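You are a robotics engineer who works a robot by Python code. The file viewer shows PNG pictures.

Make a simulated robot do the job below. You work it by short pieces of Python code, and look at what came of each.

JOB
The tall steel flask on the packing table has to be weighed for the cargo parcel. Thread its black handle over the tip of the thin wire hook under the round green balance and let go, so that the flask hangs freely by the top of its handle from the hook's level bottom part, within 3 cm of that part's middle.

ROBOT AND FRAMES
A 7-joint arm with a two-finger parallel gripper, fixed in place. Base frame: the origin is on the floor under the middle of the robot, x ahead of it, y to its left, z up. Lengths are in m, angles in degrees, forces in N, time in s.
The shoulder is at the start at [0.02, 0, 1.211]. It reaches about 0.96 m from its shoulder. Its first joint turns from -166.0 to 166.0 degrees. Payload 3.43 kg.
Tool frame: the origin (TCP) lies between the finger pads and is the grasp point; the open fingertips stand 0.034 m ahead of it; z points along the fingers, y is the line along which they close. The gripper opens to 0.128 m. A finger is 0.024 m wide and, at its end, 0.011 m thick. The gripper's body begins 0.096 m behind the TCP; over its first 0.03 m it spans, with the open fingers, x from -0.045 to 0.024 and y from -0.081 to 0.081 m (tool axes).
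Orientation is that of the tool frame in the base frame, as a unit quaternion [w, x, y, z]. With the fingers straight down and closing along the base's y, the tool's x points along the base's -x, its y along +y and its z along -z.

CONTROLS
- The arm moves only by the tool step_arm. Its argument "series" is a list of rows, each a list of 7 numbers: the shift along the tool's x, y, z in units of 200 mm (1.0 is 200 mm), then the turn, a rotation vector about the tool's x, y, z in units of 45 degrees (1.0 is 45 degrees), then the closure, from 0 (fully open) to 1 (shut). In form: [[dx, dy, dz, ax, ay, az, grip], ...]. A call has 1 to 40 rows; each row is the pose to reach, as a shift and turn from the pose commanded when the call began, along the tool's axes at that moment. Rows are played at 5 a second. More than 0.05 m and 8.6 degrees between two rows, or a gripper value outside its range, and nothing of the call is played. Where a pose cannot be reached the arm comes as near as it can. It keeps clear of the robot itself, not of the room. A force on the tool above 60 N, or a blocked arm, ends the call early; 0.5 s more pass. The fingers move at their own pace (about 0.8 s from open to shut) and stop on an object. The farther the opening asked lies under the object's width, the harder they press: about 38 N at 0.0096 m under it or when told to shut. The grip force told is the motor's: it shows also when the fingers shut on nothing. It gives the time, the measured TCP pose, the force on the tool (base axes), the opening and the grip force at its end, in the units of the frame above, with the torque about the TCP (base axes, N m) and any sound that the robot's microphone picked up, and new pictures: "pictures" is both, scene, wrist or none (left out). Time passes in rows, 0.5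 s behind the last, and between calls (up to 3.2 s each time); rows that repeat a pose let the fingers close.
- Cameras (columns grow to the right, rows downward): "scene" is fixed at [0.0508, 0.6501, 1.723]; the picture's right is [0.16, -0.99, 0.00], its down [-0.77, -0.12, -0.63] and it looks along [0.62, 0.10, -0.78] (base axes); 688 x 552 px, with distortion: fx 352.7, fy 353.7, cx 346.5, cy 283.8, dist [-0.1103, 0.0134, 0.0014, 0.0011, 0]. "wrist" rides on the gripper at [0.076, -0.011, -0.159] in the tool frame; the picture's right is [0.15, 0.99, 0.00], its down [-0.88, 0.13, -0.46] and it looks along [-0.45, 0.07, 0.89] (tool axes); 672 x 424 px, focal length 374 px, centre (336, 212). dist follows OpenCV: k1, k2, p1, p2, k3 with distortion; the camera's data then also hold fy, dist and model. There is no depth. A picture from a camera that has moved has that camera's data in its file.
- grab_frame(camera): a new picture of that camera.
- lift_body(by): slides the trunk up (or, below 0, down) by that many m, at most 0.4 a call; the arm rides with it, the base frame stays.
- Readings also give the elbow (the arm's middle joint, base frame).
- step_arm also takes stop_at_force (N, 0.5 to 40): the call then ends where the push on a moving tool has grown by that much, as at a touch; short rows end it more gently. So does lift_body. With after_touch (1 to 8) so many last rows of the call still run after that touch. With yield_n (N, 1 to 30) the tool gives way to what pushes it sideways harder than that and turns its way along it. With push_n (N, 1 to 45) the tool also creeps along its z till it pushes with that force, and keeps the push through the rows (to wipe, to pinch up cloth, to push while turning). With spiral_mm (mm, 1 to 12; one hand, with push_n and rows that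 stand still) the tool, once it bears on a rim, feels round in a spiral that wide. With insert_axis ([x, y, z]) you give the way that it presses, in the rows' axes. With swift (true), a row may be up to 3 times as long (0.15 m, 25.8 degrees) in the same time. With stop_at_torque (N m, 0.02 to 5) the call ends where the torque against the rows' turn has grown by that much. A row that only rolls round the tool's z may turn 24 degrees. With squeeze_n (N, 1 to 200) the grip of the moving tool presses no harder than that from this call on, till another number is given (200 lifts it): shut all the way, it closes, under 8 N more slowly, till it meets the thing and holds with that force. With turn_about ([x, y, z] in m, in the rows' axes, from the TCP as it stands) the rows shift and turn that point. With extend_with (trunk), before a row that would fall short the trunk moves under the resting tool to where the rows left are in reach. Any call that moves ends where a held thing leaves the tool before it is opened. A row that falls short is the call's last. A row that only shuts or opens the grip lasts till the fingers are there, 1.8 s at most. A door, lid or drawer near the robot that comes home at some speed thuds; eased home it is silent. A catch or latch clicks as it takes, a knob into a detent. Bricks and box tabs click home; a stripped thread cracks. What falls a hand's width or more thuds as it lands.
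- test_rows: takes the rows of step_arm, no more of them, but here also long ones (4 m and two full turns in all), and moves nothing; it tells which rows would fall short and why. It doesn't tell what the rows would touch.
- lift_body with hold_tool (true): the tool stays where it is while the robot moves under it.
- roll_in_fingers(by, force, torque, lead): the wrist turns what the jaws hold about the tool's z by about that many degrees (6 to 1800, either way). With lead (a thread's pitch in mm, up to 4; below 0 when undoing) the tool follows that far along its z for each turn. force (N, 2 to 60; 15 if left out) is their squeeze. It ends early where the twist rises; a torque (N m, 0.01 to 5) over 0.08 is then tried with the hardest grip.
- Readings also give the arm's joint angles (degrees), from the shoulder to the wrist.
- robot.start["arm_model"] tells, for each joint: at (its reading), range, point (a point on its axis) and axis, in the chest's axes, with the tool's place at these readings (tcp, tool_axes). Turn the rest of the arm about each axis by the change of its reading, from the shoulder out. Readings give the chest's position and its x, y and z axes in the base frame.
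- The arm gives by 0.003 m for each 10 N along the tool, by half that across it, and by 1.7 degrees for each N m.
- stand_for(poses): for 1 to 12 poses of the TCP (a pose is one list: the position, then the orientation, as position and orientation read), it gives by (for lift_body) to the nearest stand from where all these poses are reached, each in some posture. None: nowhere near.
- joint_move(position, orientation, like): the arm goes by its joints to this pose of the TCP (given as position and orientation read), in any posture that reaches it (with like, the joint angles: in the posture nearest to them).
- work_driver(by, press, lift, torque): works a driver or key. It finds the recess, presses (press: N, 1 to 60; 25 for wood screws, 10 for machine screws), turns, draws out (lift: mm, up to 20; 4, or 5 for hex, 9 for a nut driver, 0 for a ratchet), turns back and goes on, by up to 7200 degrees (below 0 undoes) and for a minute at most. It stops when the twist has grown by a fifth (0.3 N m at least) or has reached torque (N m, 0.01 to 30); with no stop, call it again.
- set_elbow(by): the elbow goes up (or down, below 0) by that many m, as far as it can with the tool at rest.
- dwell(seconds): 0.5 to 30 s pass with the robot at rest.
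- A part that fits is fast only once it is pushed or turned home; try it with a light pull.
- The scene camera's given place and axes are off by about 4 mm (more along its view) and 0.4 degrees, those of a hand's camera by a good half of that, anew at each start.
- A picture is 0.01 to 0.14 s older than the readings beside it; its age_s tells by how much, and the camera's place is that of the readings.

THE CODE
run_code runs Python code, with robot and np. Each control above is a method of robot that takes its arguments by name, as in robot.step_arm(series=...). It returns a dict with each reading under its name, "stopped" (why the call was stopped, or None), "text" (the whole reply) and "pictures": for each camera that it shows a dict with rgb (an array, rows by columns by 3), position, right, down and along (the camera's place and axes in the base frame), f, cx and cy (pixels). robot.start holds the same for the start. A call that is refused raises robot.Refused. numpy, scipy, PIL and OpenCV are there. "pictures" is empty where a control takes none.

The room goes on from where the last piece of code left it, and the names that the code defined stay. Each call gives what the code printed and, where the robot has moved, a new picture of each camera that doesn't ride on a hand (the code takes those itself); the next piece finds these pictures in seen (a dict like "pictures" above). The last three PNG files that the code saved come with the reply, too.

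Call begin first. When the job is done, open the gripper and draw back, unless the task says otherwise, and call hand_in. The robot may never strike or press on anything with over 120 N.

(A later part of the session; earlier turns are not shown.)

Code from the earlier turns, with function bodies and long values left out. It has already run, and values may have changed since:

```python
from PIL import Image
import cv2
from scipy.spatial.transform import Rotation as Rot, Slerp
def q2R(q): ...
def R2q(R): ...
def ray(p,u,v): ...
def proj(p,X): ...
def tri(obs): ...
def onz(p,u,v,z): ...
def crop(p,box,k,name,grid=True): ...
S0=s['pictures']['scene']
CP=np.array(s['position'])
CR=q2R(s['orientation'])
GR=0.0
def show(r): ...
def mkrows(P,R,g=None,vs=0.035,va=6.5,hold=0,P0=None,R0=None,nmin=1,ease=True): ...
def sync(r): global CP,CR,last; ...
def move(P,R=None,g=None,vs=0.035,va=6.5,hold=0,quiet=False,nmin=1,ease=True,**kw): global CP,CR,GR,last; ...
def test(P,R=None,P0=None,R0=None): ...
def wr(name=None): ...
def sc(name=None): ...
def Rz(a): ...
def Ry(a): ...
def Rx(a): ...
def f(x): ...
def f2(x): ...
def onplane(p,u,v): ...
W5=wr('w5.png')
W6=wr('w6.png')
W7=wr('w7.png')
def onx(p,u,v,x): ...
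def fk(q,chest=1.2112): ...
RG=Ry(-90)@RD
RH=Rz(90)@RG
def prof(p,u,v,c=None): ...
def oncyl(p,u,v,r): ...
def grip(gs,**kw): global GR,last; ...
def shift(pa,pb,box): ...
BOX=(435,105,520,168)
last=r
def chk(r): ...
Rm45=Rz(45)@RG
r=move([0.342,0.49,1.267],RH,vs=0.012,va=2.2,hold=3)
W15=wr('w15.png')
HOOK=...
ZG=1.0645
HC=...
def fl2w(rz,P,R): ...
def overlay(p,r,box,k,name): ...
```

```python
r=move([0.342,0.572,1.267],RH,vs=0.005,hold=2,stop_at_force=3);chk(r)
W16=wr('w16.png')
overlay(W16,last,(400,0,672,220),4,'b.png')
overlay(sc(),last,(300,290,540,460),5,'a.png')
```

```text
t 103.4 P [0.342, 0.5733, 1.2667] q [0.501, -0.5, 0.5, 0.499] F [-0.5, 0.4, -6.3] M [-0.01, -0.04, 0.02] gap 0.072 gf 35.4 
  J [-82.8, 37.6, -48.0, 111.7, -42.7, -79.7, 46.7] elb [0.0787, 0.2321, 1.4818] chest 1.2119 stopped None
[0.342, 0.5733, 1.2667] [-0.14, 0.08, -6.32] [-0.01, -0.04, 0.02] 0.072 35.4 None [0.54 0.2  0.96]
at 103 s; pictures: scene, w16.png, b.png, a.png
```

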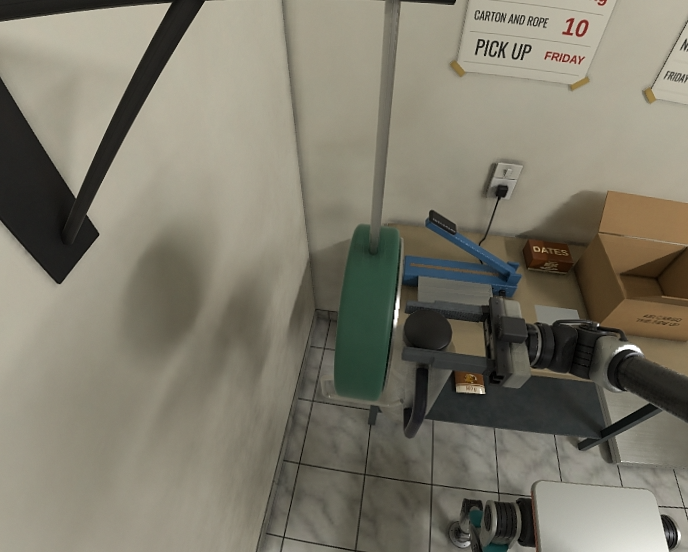

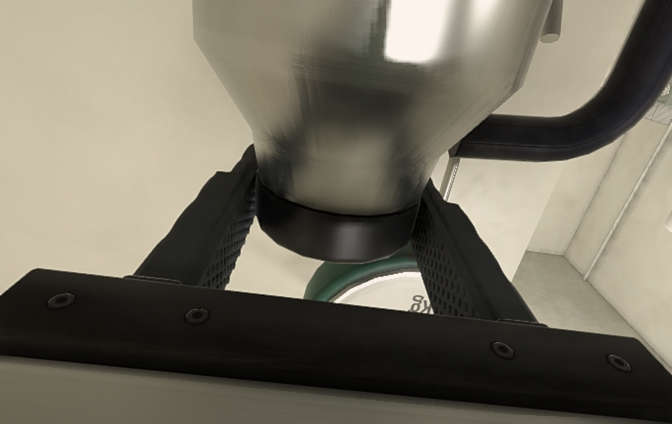

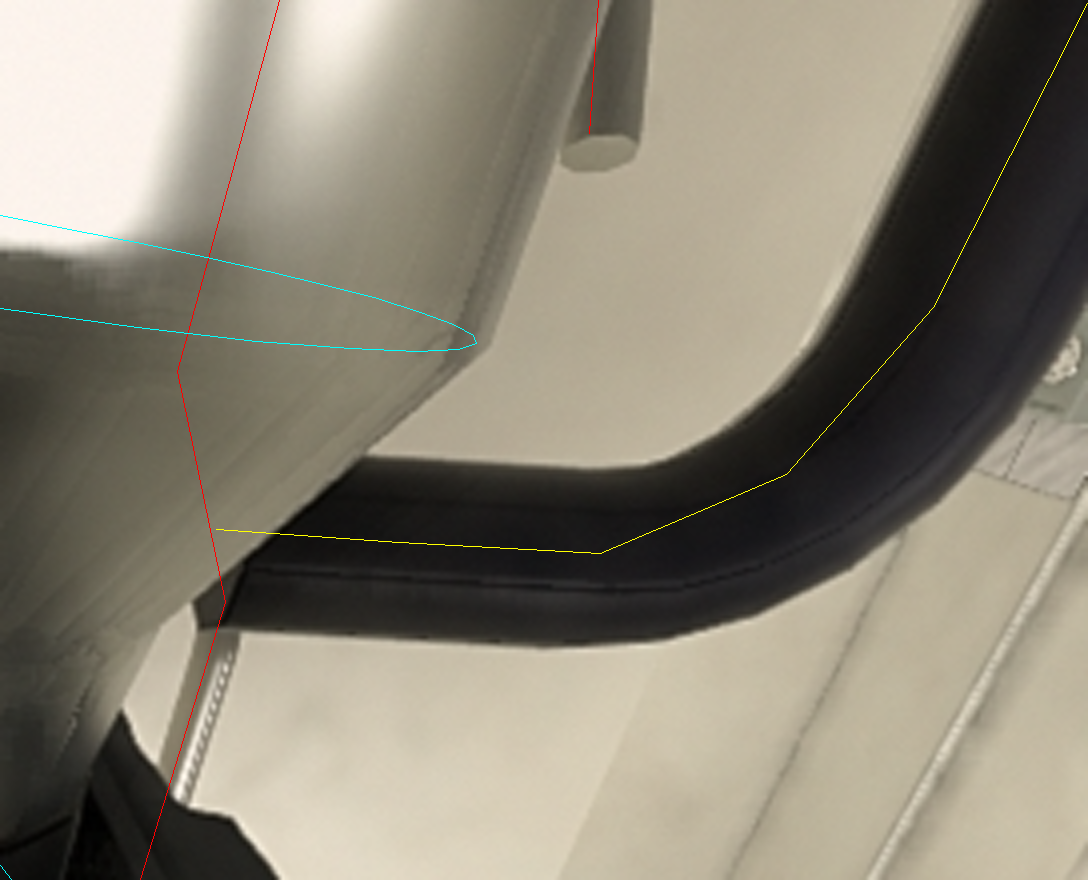

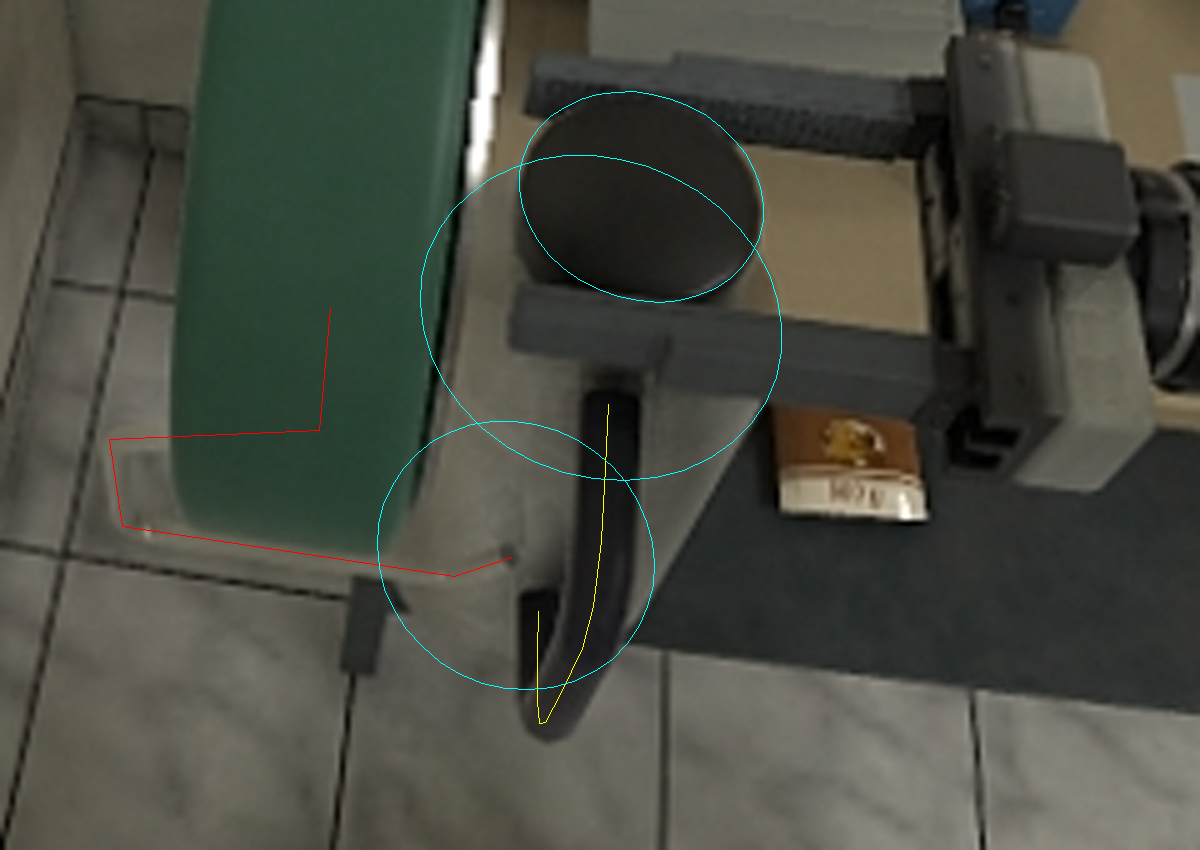

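```python
r=move([0.3415,0.597,1.267],RH,vs=0.004,hold=2,stop_at_force=3);chk(r)
W17=wr('w17.png')
if not r['stopped']:
    r=move([0.3415,0.632,1.265],RH,vs=0.004,hold=2,stop_at_force=3);chk(r)
W18=wr('w18.png')
overlay(sc(),last,(300,290,540,460),5,'a.png')
```

```text
t 105.7 P [0.3408, 0.5972, 1.2657] q [0.501, -0.501, 0.5, 0.498] F [0.6, -0.9, -7.0] M [0.0, -0.1, -0.03] gap 0.072 gf 35.8 
  J [-82.8, 39.2, -46.3, 108.0, -41.2, -76.9, 47.6] elb [0.0776, 0.2437, 1.4702] chest 1.2119 stopped None
[0.3408, 0.5972, 1.2657] [0.19, -0.05, -5.97] [0.0, -0.1, -0.03] 0.072 35.8 None [0.59 0.21 0.96]
t 108.8 P [0.3396, 0.6337, 1.2637] q [-0.5, 0.501, -0.5, -0.499] F [-0.4, -0.5, -5.7] M [0.04, -0.07, -0.01] gap 0.072 gf 35.1 
  J [-83.3, 42.5, -45.2, 102.4, -38.8, -73.7, 49.4] elb [0.0751, 0.2565, 1.4609] chest 1.2123 stopped None
[0.3396, 0.6337, 1.2637] [-0.33, -0.08, -6.21] [0.04, -0.07, -0.01] 0.072 35.1 None [0.56 0.24 0.97]
at 109 s; pictures: scene, w17.png, w18.png, a.png
```

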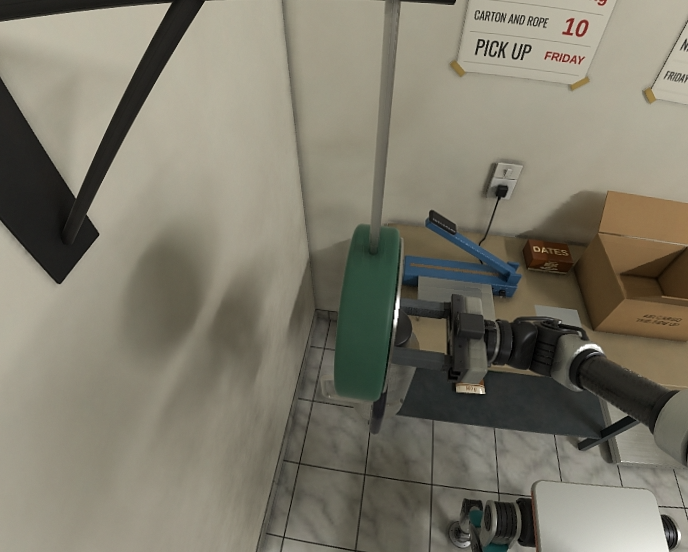

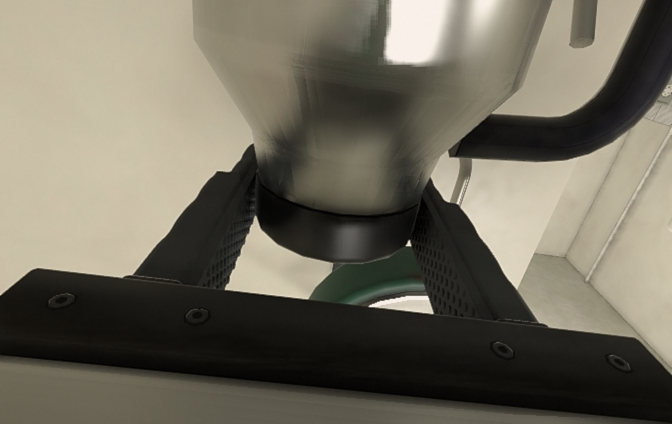

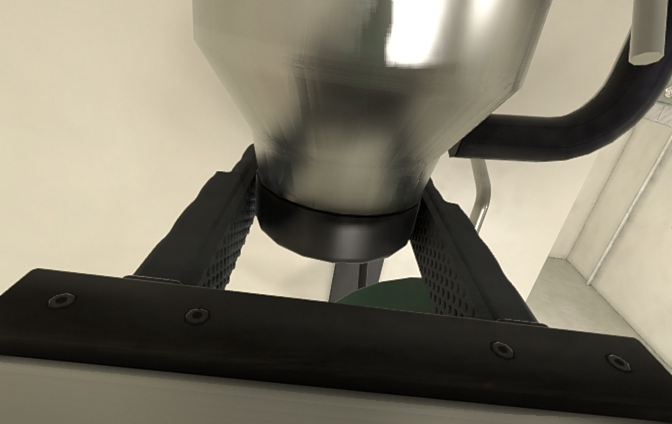

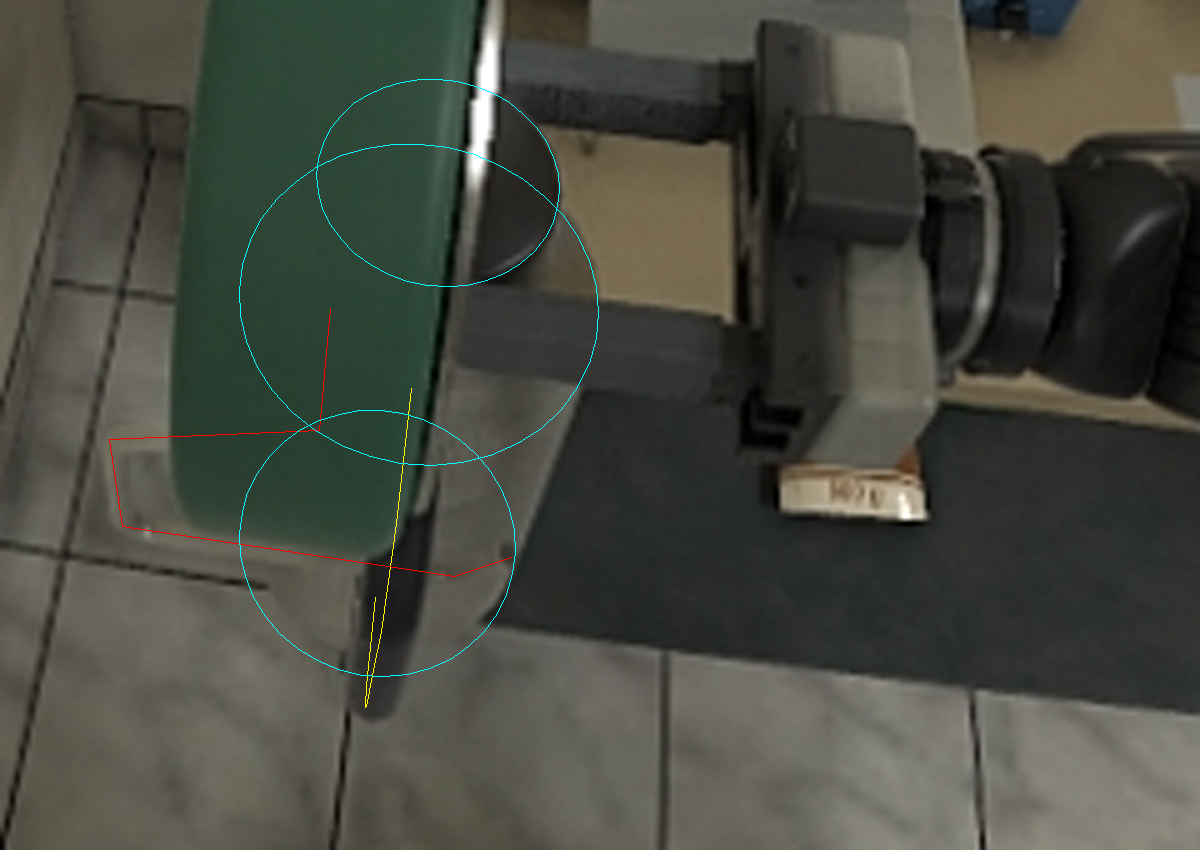

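```python
print(tri([(W16,550,38),(W17,582,43),(W18,647,59),(W7,336,129),(W6,392,114.5),(W5,367.3,251)]))
r=move([0.343,0.645,1.236],RH,vs=0.004,hold=1,stop_at_force=3);chk(r)
if not r['stopped']:
    r=move([0.344,0.663,1.234],RH,vs=0.004,hold=3,stop_at_force=3);chk(r)
W19=wr('w19.png')
overlay(W19,last,(400,0,672,220),4,'b.png')
overlay(sc(),last,(300,290,540,460),5,'a.png')
```

```text
(array([0.2602, 0.5939, 1.183 ]), [array([-1.3, -2.4]), array([ 0. , -2.5]), array([-2.2, -4.6]), array([-0.8,  1.1]), array([0.3, 1.7]), array([1.6, 0.4])])
t 111.4 P [0.3418, 0.6447, 1.2368] q [0.502, -0.5, 0.501, 0.498] F [0.8, 0.1, -6.6] M [0.0, -0.07, 0.01] gap 0.072 gf 35.3 
  J [-82.0, 46.2, -42.9, 100.6, -36.2, -74.3, 47.6] elb [0.0829, 0.2728, 1.443] chest 1.2123 stopped None
[0.3418, 0.6447, 1.2368] None [0.0, -0.07, 0.01] 0.072 35.3 None [0.63 0.2  0.97]
t 113.4 P [0.3425, 0.6624, 1.2308] q [0.501, -0.5, 0.5, 0.498] F [-0.2, 0.5, -5.8] M [0.03, -0.1, 0.0] gap 0.072 gf 35.3 
  J [-81.5, 47.9, -41.7, 97.2, -35.3, -72.3, 48.2] elb [0.0879, 0.2788, 1.4334] chest 1.2123 stopped None
[0.3425, 0.6624, 1.2308] [0.32, 0.35, -6.24] [0.03, -0.1, 0.0] 0.072 35.3 None [0.68 0.18 0.97]
at 113 s; pictures: scene, w19.png, b.png, a.png
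```

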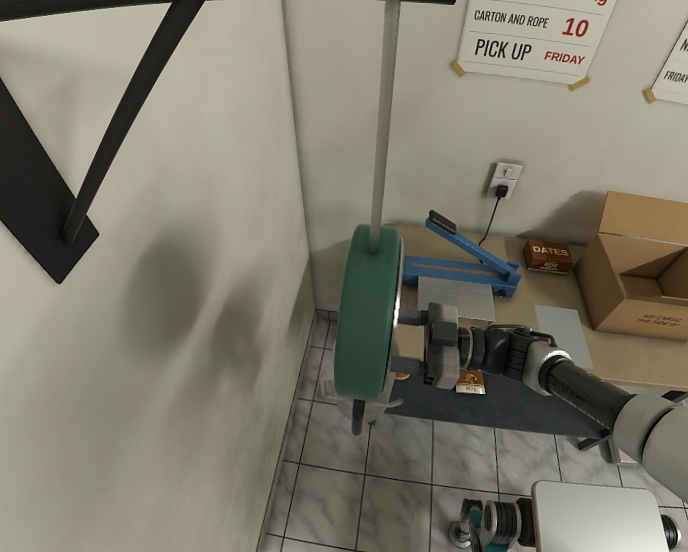

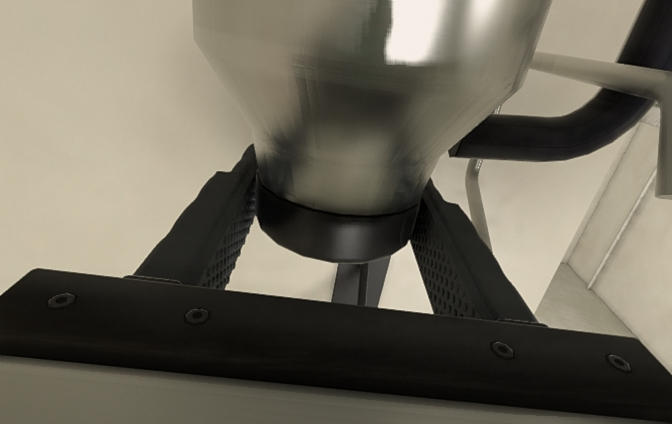

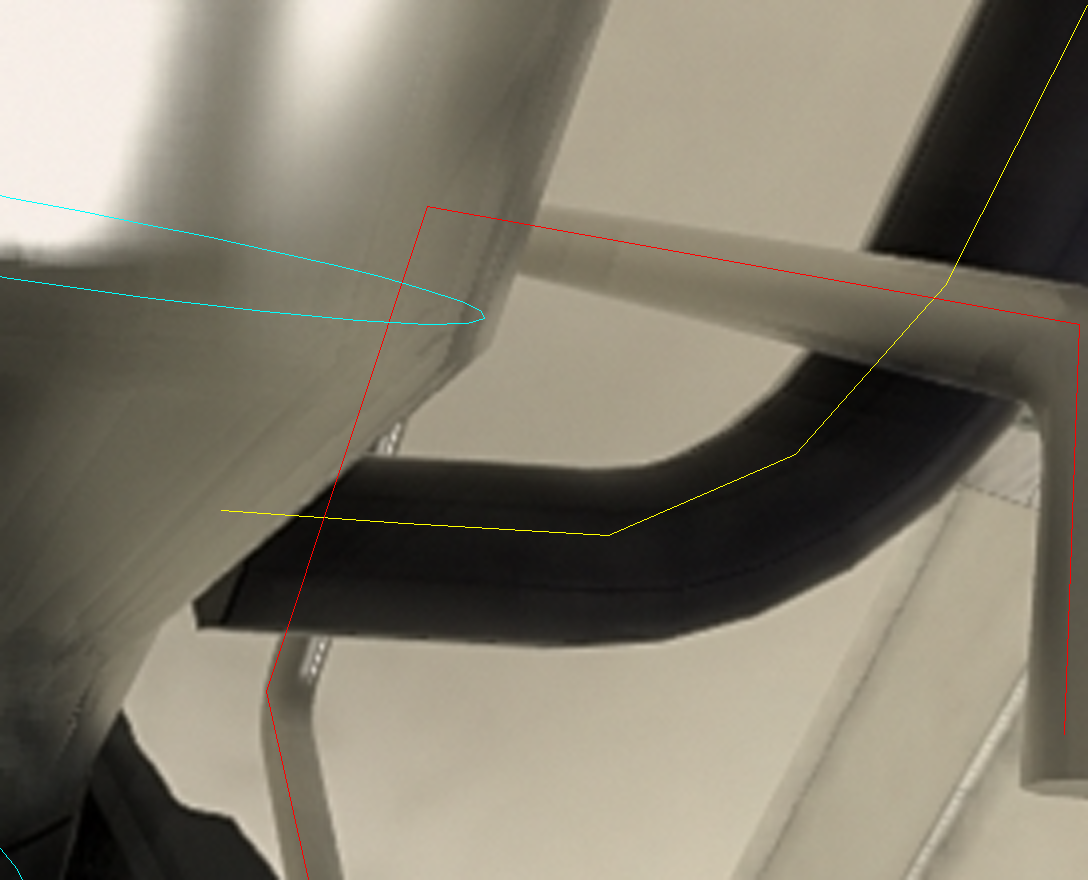

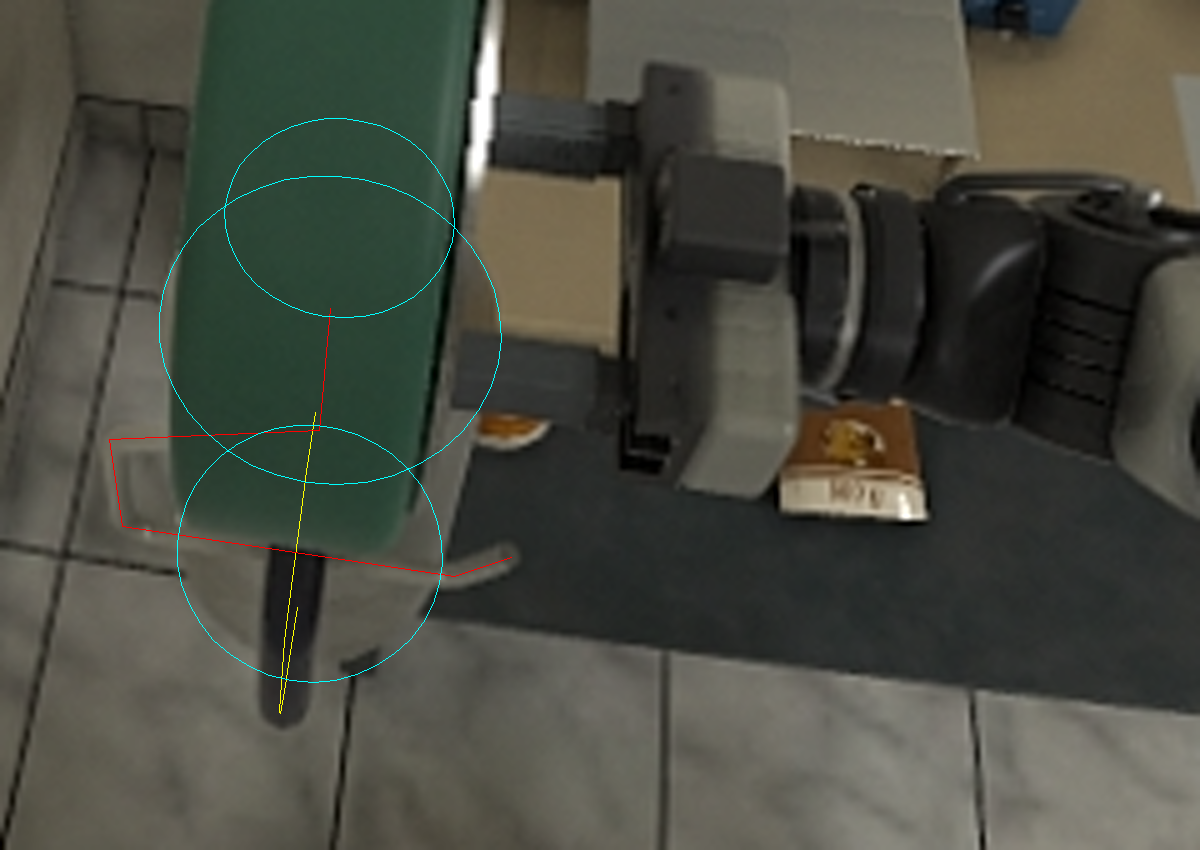

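```python
HP=np.array([0.2605,0.663,1.159])
def path(poses,hold=0,g=None,**kw):
    global CP,CR,last
    g=GR if g is None else g
    rows=[[*(CR.T@(P-CP)/0.2),*(Rot.from_matrix(CR.T@R).as_rotvec(degrees=True)/45),g] for P,R in poses]
    rows=[[float(x) for x in q] for q in rows];rows+=[rows[-1]]*hold
    t=robot.test_rows(series=rows)['text']
    if 'every row' not in t: print(t);return None
    r=robot.step_arm(series=rows,**kw);last=r
    if r['stopped']: print('!!',r['text']);sync(r)
    else: CP,CR=poses[-1][0].copy(),poses[-1][1].copy()
    return r
def arc(a,step=1.5,**kw):
    n=int(np.ceil(abs(a)/step));ts=np.arange(1,n+1)/n;ts=ts-0.5*np.sin(2*np.pi*ts)/(2*np.pi)
    return path([(HP+Ry(a*t)@(CP-HP),Ry(a*t)@CR) for t in ts],**kw)
def FM(n=6):
    F=[];M=[]
    for i in range(n):
        r=robot.dwell(seconds=0.5);F.append(r['mean force']);M.append(r['moment'])
    return np.mean(F,0),np.mean(M,0)
Fa,Ma=FM();print(Fa,Ma)
r=arc(18,hold=3,stop_at_force=4);show(r);chk(r)
Fb,Mb=FM();print(Fb,Mb)
W20=wr('w20.png')
```

```text
[-0.0983 -0.0717 -6.2767] [ 0.015  -0.0517 -0.005 ]
t 119.6 P [0.3624, 0.6634, 1.2034] q [0.415, -0.417, 0.573, 0.571] F [-0.8, 0.9, -5.5] M [0.02, -0.36, -0.02] gap 0.072 gf 35.1 
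  J [-75.7, 50.5, -36.3, 94.4, -36.3, -72.8, 63.5] elb [0.1138, 0.2826, 1.4167] chest 1.2097 stopped None
[0.3624, 0.6634, 1.2034] [0.55, 0.09, -6.06] [0.02, -0.36, -0.02] 0.072 35.1 None [0.3  0.27 0.97]
[-0.0367 -0.0483 -6.2867] [ 0.0183 -0.35   -0.    ]
at 123 s; pictures: scene, w20.png
```

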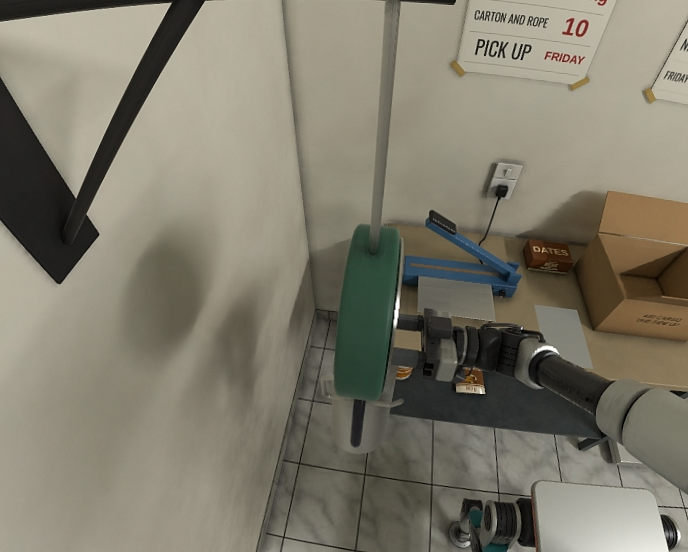

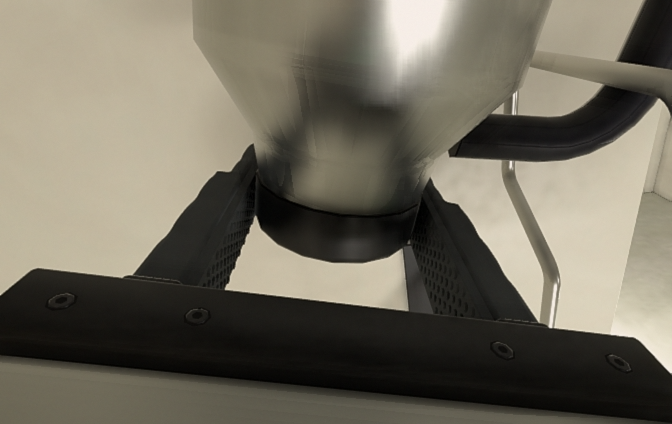

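```python
def hookfl(r):
    P=np.array(r['position']);R=q2R(r['orientation']);v=R.T@(np.array([HP[0],P[1],HP[2]])-P)
    return np.array([v[1],ZG-v[0]]),np.degrees(np.arctan2(-R[0,0],-R[2,0]))
print(hookfl(last))
d=CR@np.array([-0.007,0.004,0])
r=move(CP-d,vs=0.002,hold=2,stop_at_force=3,quiet=True);chk(r);print(hookfl(r))
r=arc(12,hold=3,stop_at_force=4);show(r);chk(r);print(hookfl(r))
W21=wr('w21.png')
if not r['stopped']:
    r=arc(12.5,hold=3,stop_at_force=4);show(r);chk(r);print(hookfl(r))
print(FM())
W22=wr('w22.png')
```

```text
(array([0.0833, 0.9909]), np.float64(17.94532380936009))
[0.3643, 0.6647, 1.1943] [-0.25, -0.2, -6.28] [0.02, -0.32, -0.01] 0.072 35.1 None [0.29 0.28 0.97]
(array([0.0881, 0.9992]), np.float64(17.784443827903775))
t 126.9 P [0.3694, 0.6644, 1.173] q [0.353, -0.356, 0.612, 0.611] F [0.1, 0.3, -5.7] M [0.0, -0.5, 0.01] gap 0.072 gf 35.3 
  J [-72.4, 53.5, -32.6, 92.6, -35.9, -73.8, 72.7] elb [0.1352, 0.2868, 1.3986] chest 1.2097 stopped None
[0.3694, 0.6644, 1.173] [-0.07, 0.19, -6.78] [0.0, -0.5, 0.01] 0.072 35.3 None [0.3  0.26 0.97]
(array([0.0875, 0.9982]), np.float64(29.796260947531625))
t 129.8 P [0.3685, 0.6632, 1.1487] q [0.283, -0.286, 0.648, 0.647] F [0.0, -0.4, -6.0] M [0.0, -0.64, -0.03] gap 0.072 gf 34.9 
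  J [-70.1, 55.4, -29.2, 92.2, -35.5, -74.3, 82.4] elb [0.1422, 0.291, 1.3905] chest 1.2096 stopped None
[0.3685, 0.6632, 1.1487] [-0.3, -0.15, -6.55] [0.0, -0.64, -0.03] 0.072 34.9 None [0.22 0.13 0.96]
(array([0.0865, 0.999 ]), np.float64(42.560280092335034))
(array([-0.0767,  0.0417, -6.2767]), array([ 0.0033, -0.6717,  0.0083]))
at 133 s; pictures: scene, w21.png, w22.png
```

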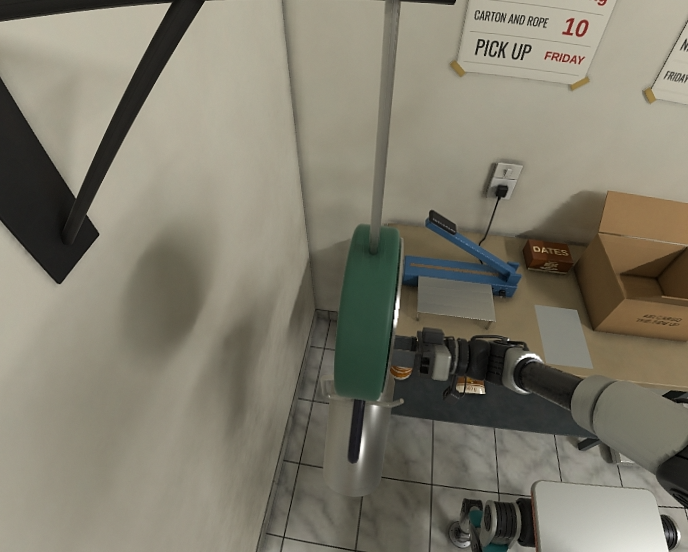

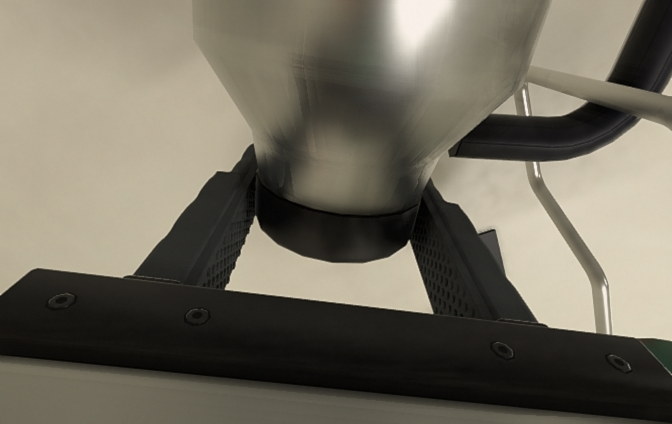

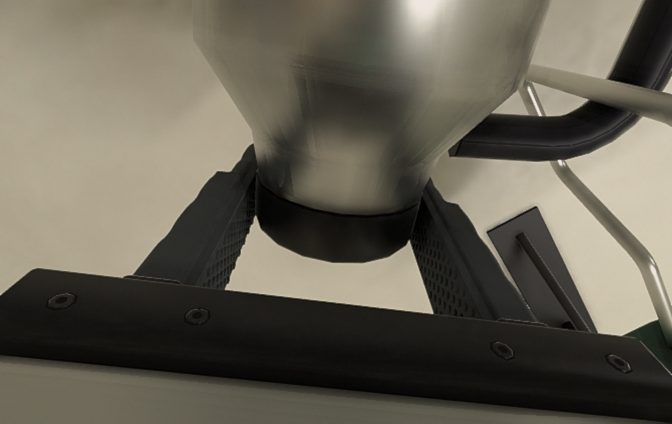

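```python
for i in range(12):
    r=move(CP+[0,0,-0.0012],vs=0.001,ease=False,hold=3,quiet=True)
    print(round(CP[2],4),r['position'],r.get('mean force'),r['moment'],r['finger_gap'],r['stopped'],hookfl(r))
    if r['stopped'] or r['mean force'][2]>-1.5: break
print(FM())
W23=wr('w23.png')
```

```text
1.1488 [0.3709, 0.6647, 1.1485] [-0.03, -0.04, -5.87] [0.0, -0.65, 0.0] 0.072 None (array([0.0884, 0.9976]), np.float64(42.560280092335034))
1.1476 [0.3691, 0.6634, 1.1473] [-0.18, 0.16, -6.43] [0.03, -0.67, -0.01] 0.072 None (array([0.0879, 0.9997]), np.float64(42.560371359282634))
1.1464 [0.3692, 0.6631, 1.1453] [-0.04, -0.11, -6.45] [0.04, -0.68, 0.02] 0.072 None (array([0.0893, 1.001 ]), np.float64(42.602107151511674))
1.1452 [0.3702, 0.6642, 1.1447] [-0.73, -0.06, -4.89] [0.02, -0.51, 0.03] 0.072 None (array([0.0902, 1.0004]), np.float64(42.815395829736495))
1.144 [0.3689, 0.665, 1.1438] [-1.96, -0.41, -3.24] [0.04, -0.35, 0.03] 0.072 None (array([0.0895, 1.0015]), np.float64(43.10312053817672))
1.1428 [0.3689, 0.6649, 1.1433] [-1.33, -0.22, -2.51] [0.01, -0.27, 0.02] 0.072 None (array([0.0898, 1.0018]), np.float64(43.17697040387259))
1.1416 [0.3682, 0.6625, 1.1427] [-0.74, -0.41, -0.79] [0.04, -0.01, 0.03] 0.072 None (array([0.089 , 1.0017]), np.float64(43.794340802350796))
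(array([-0.5117,  0.0467, -0.245 ]), array([-0.0083, -0.0083,  0.02  ]))
at 144 s; pictures: scene, w23.png
```

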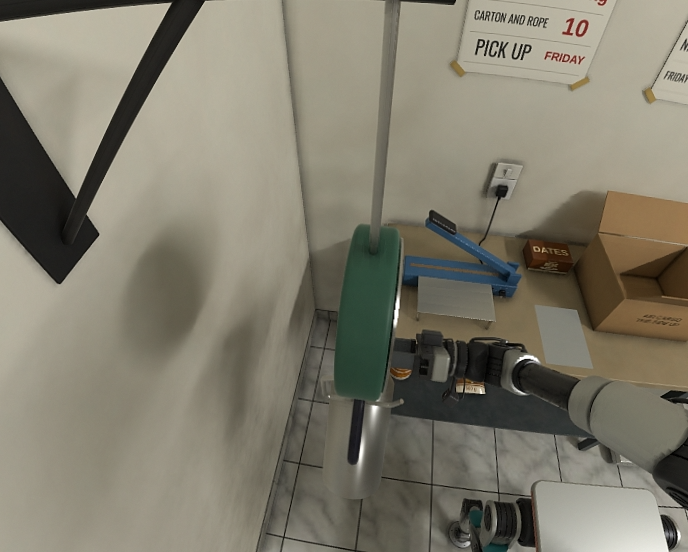

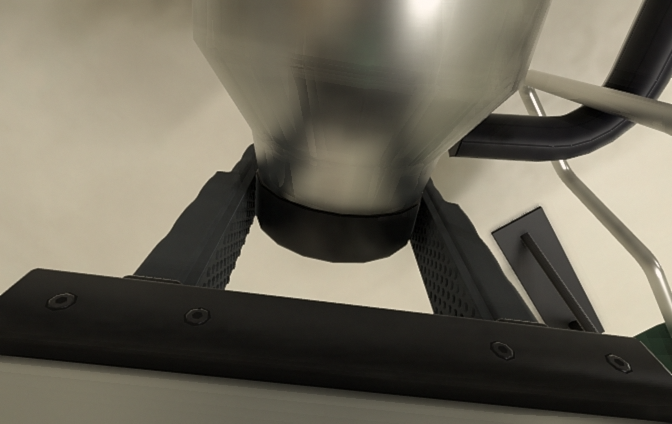

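```python
r=grip([0.55,0.5,0.48,0.46,0.44,0.42,0.40,0.38,0.36,0.36,0.36]);print(r.get('mean force'))
W24=wr('w24.png')
r=grip([0.3,0.22,0.14,0.07,0.0,0.0,0.0]);print(r.get('mean force'))
W25=wr('w25.png')
for i in range(4):
    robot.dwell(seconds=0.6);print(shift(W25,wr(),BOX))
```

```text
t 147.6 P [0.3681, 0.6625, 1.1423] q [0.273, -0.278, 0.652, 0.65] F [0.8, 0.2, 0.4] M [0.03, 0.02, -0.05] gap 0.0821 gf 0.1 
  J [-69.4, 56.0, -28.2, 91.8, -35.8, -74.2, 83.4] elb [0.1476, 0.2907, 1.3872] chest 1.2096 stopped None
[-0.2, 0.04, -1.76]
t 149.8 P [0.368, 0.6625, 1.1422] q [0.273, -0.278, 0.653, 0.65] F [0.5, -0.4, 0.5] M [0.02, 0.0, -0.03] gap 0.1281 gf 0.0 
  J [-69.4, 56.0, -28.2, 91.8, -35.8, -74.2, 83.4] elb [0.1476, 0.2907, 1.3872] chest 1.2096 stopped None
[0.13, -0.21, 0.14]
[-0.05 -0.02  1.  ]
[-0.04 -0.04  1.  ]
[-0.04 -0.01  1.  ]
[-0.06 -0.05  1.  ]
at 152 s; pictures: scene, w24.png, w25.png
```

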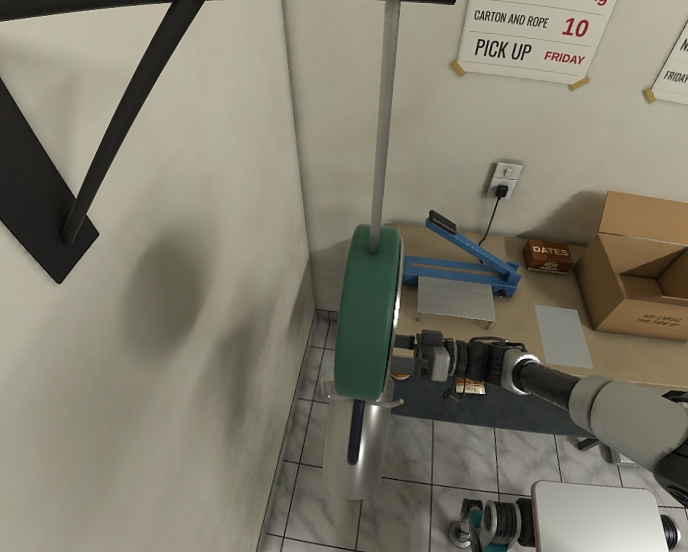

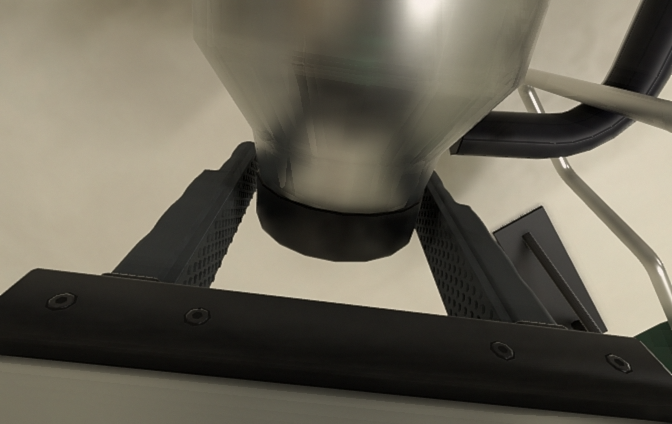

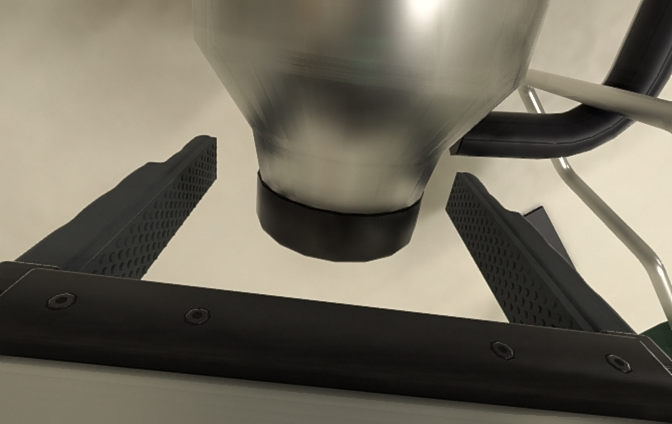

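```python
test(CP+[0.005,-0.17,0.005])
r=move(CP+[0.005,-0.09,0.005],vs=0.005,stop_at_force=3)
if not r['stopped']:
    r=move(CP+[0.0,-0.10,0.0],vs=0.015,hold=2)
W26=wr('w26.png')
```

```text
every row is in reach
t 157.4 P [0.3746, 0.5742, 1.1463] q [0.282, -0.286, 0.647, 0.649] F [-0.2, 0.7, 0.2] M [-0.01, -0.02, 0.04] gap 0.1281 gf 0.0 
  J [-66.3, 50.5, -30.9, 106.1, -40.5, -85.1, 78.1] elb [0.1575, 0.2623, 1.4133] chest 1.2101 stopped None
t 160.3 P [0.3751, 0.473, 1.145] q [0.281, -0.285, 0.647, 0.649] F [0.1, 0.0, 0.3] M [0.0, 0.03, -0.03] gap 0.1281 gf 0.1 
  J [-61.9, 47.4, -35.4, 118.6, -47.7, -97.2, 73.7] elb [0.1726, 0.2425, 1.4316] chest 1.2096 stopped None
at 160 s; pictures: scene, w26.png
```

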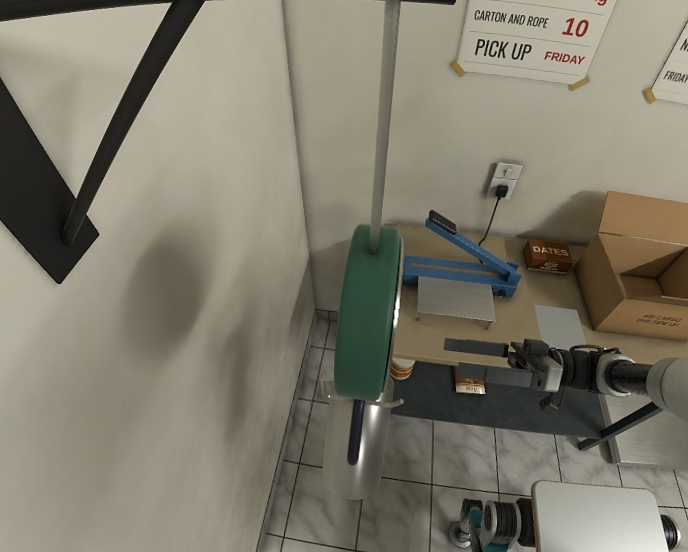

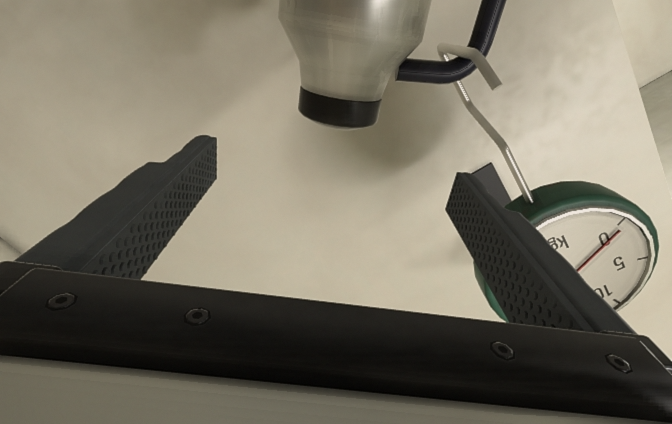

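```python
r=robot.dwell(seconds=10);W27=wr();S27=sc()
print('drift',shift(W26,W27,(285,40,440,135)),r['mean force'])
crop(S27,(310,370,420,510),7,'a.png')
crop(W27,(380,0,530,130),6,'b.png')
g=cv2.cvtColor(S27['rgb'],cv2.COLOR_RGB2GRAY)
for v in (404,408,412):
    u=np.where(g[v,345:375]<50)[0]+345;print(v,u.min(),u.max(),onz(S27,u.mean(),v,1.175))
print('level part ends',onz(S27,390,404.5,1.158),onz(S27,324,395,1.158))
Image.fromarray(np.hstack([S0['rgb'][190:430,380:688],S27['rgb'][190:430,380:688]])).resize((1232,480)).save('c.png')
```

```text
drift [-0.06  0.07  1.  ] [0.03, 0.04, -0.03]
404 354 364 [0.248 0.662 1.175]
408 353 363 [0.2414 0.6627 1.175 ]
412 353 363 [0.2352 0.661  1.175 ]
level part ends [0.2611 0.6114 1.158 ] [0.2603 0.7207 1.158 ]
at 170 s; pictures: scene, a.png, b.png, c.png
```

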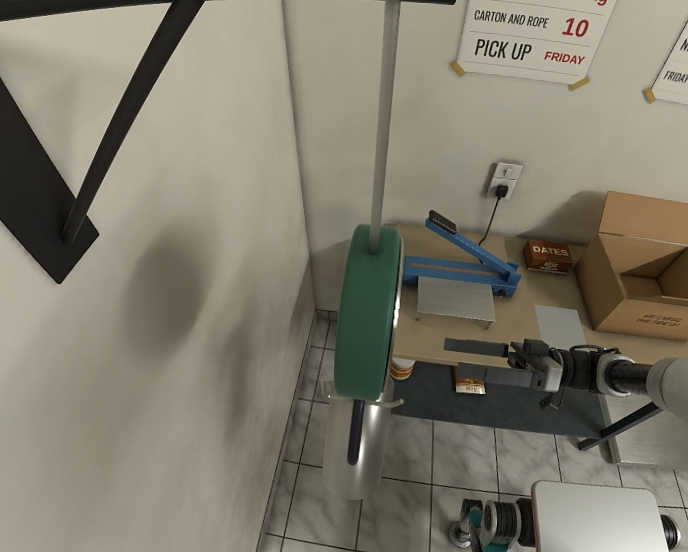

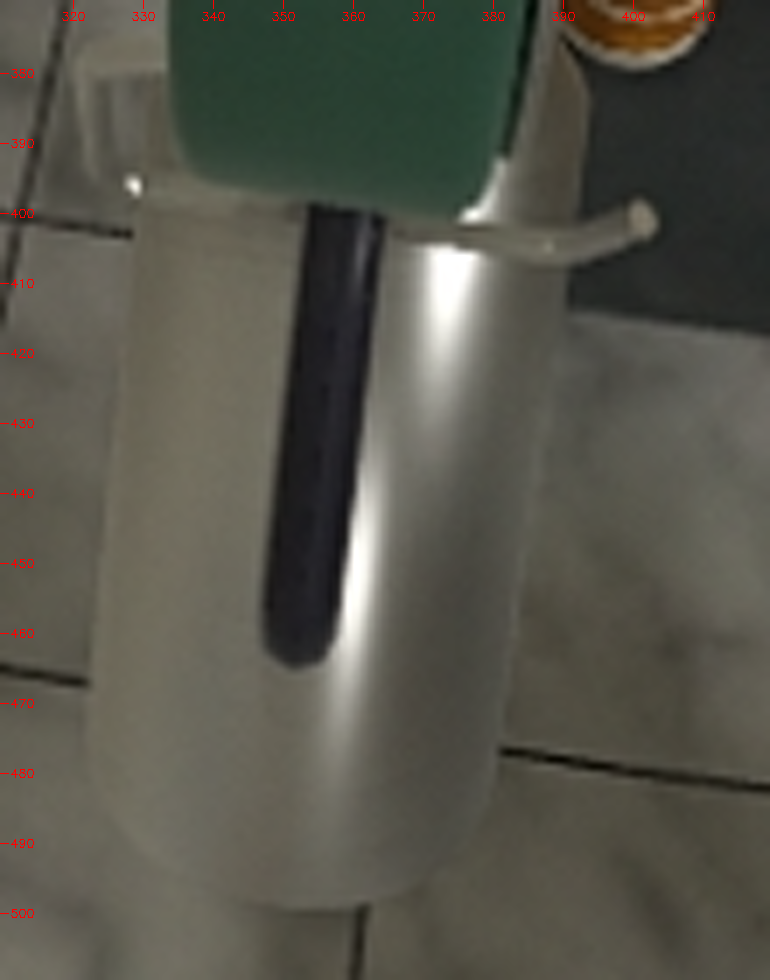

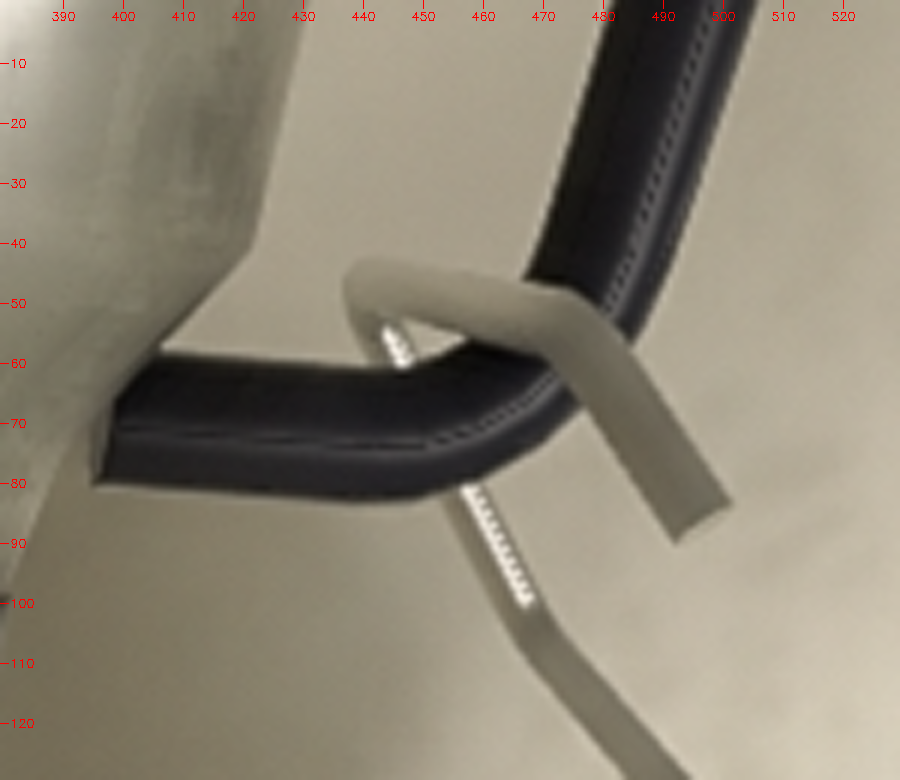

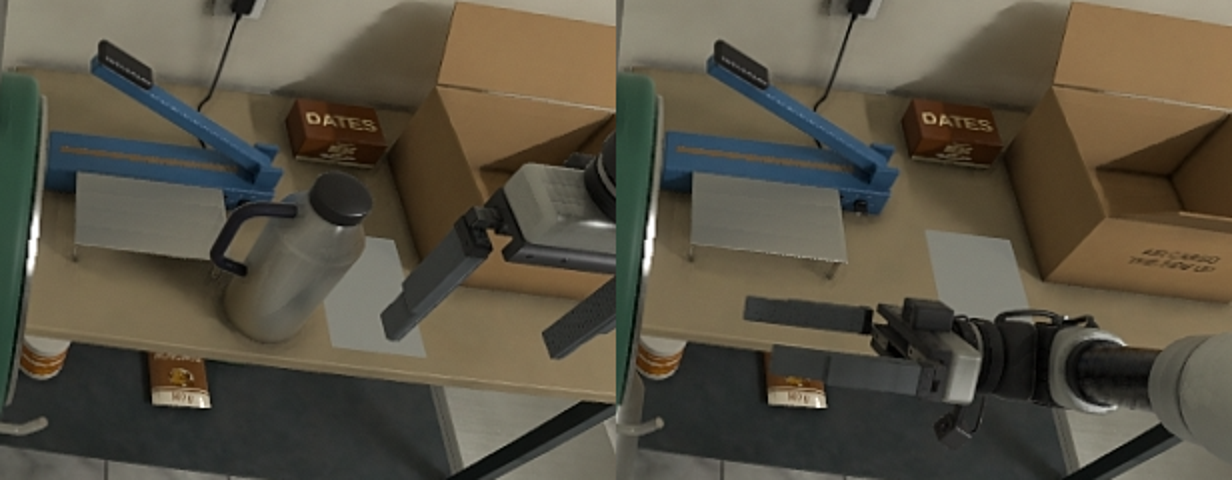

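Request:
hand_in()

```text
Handed in.
```

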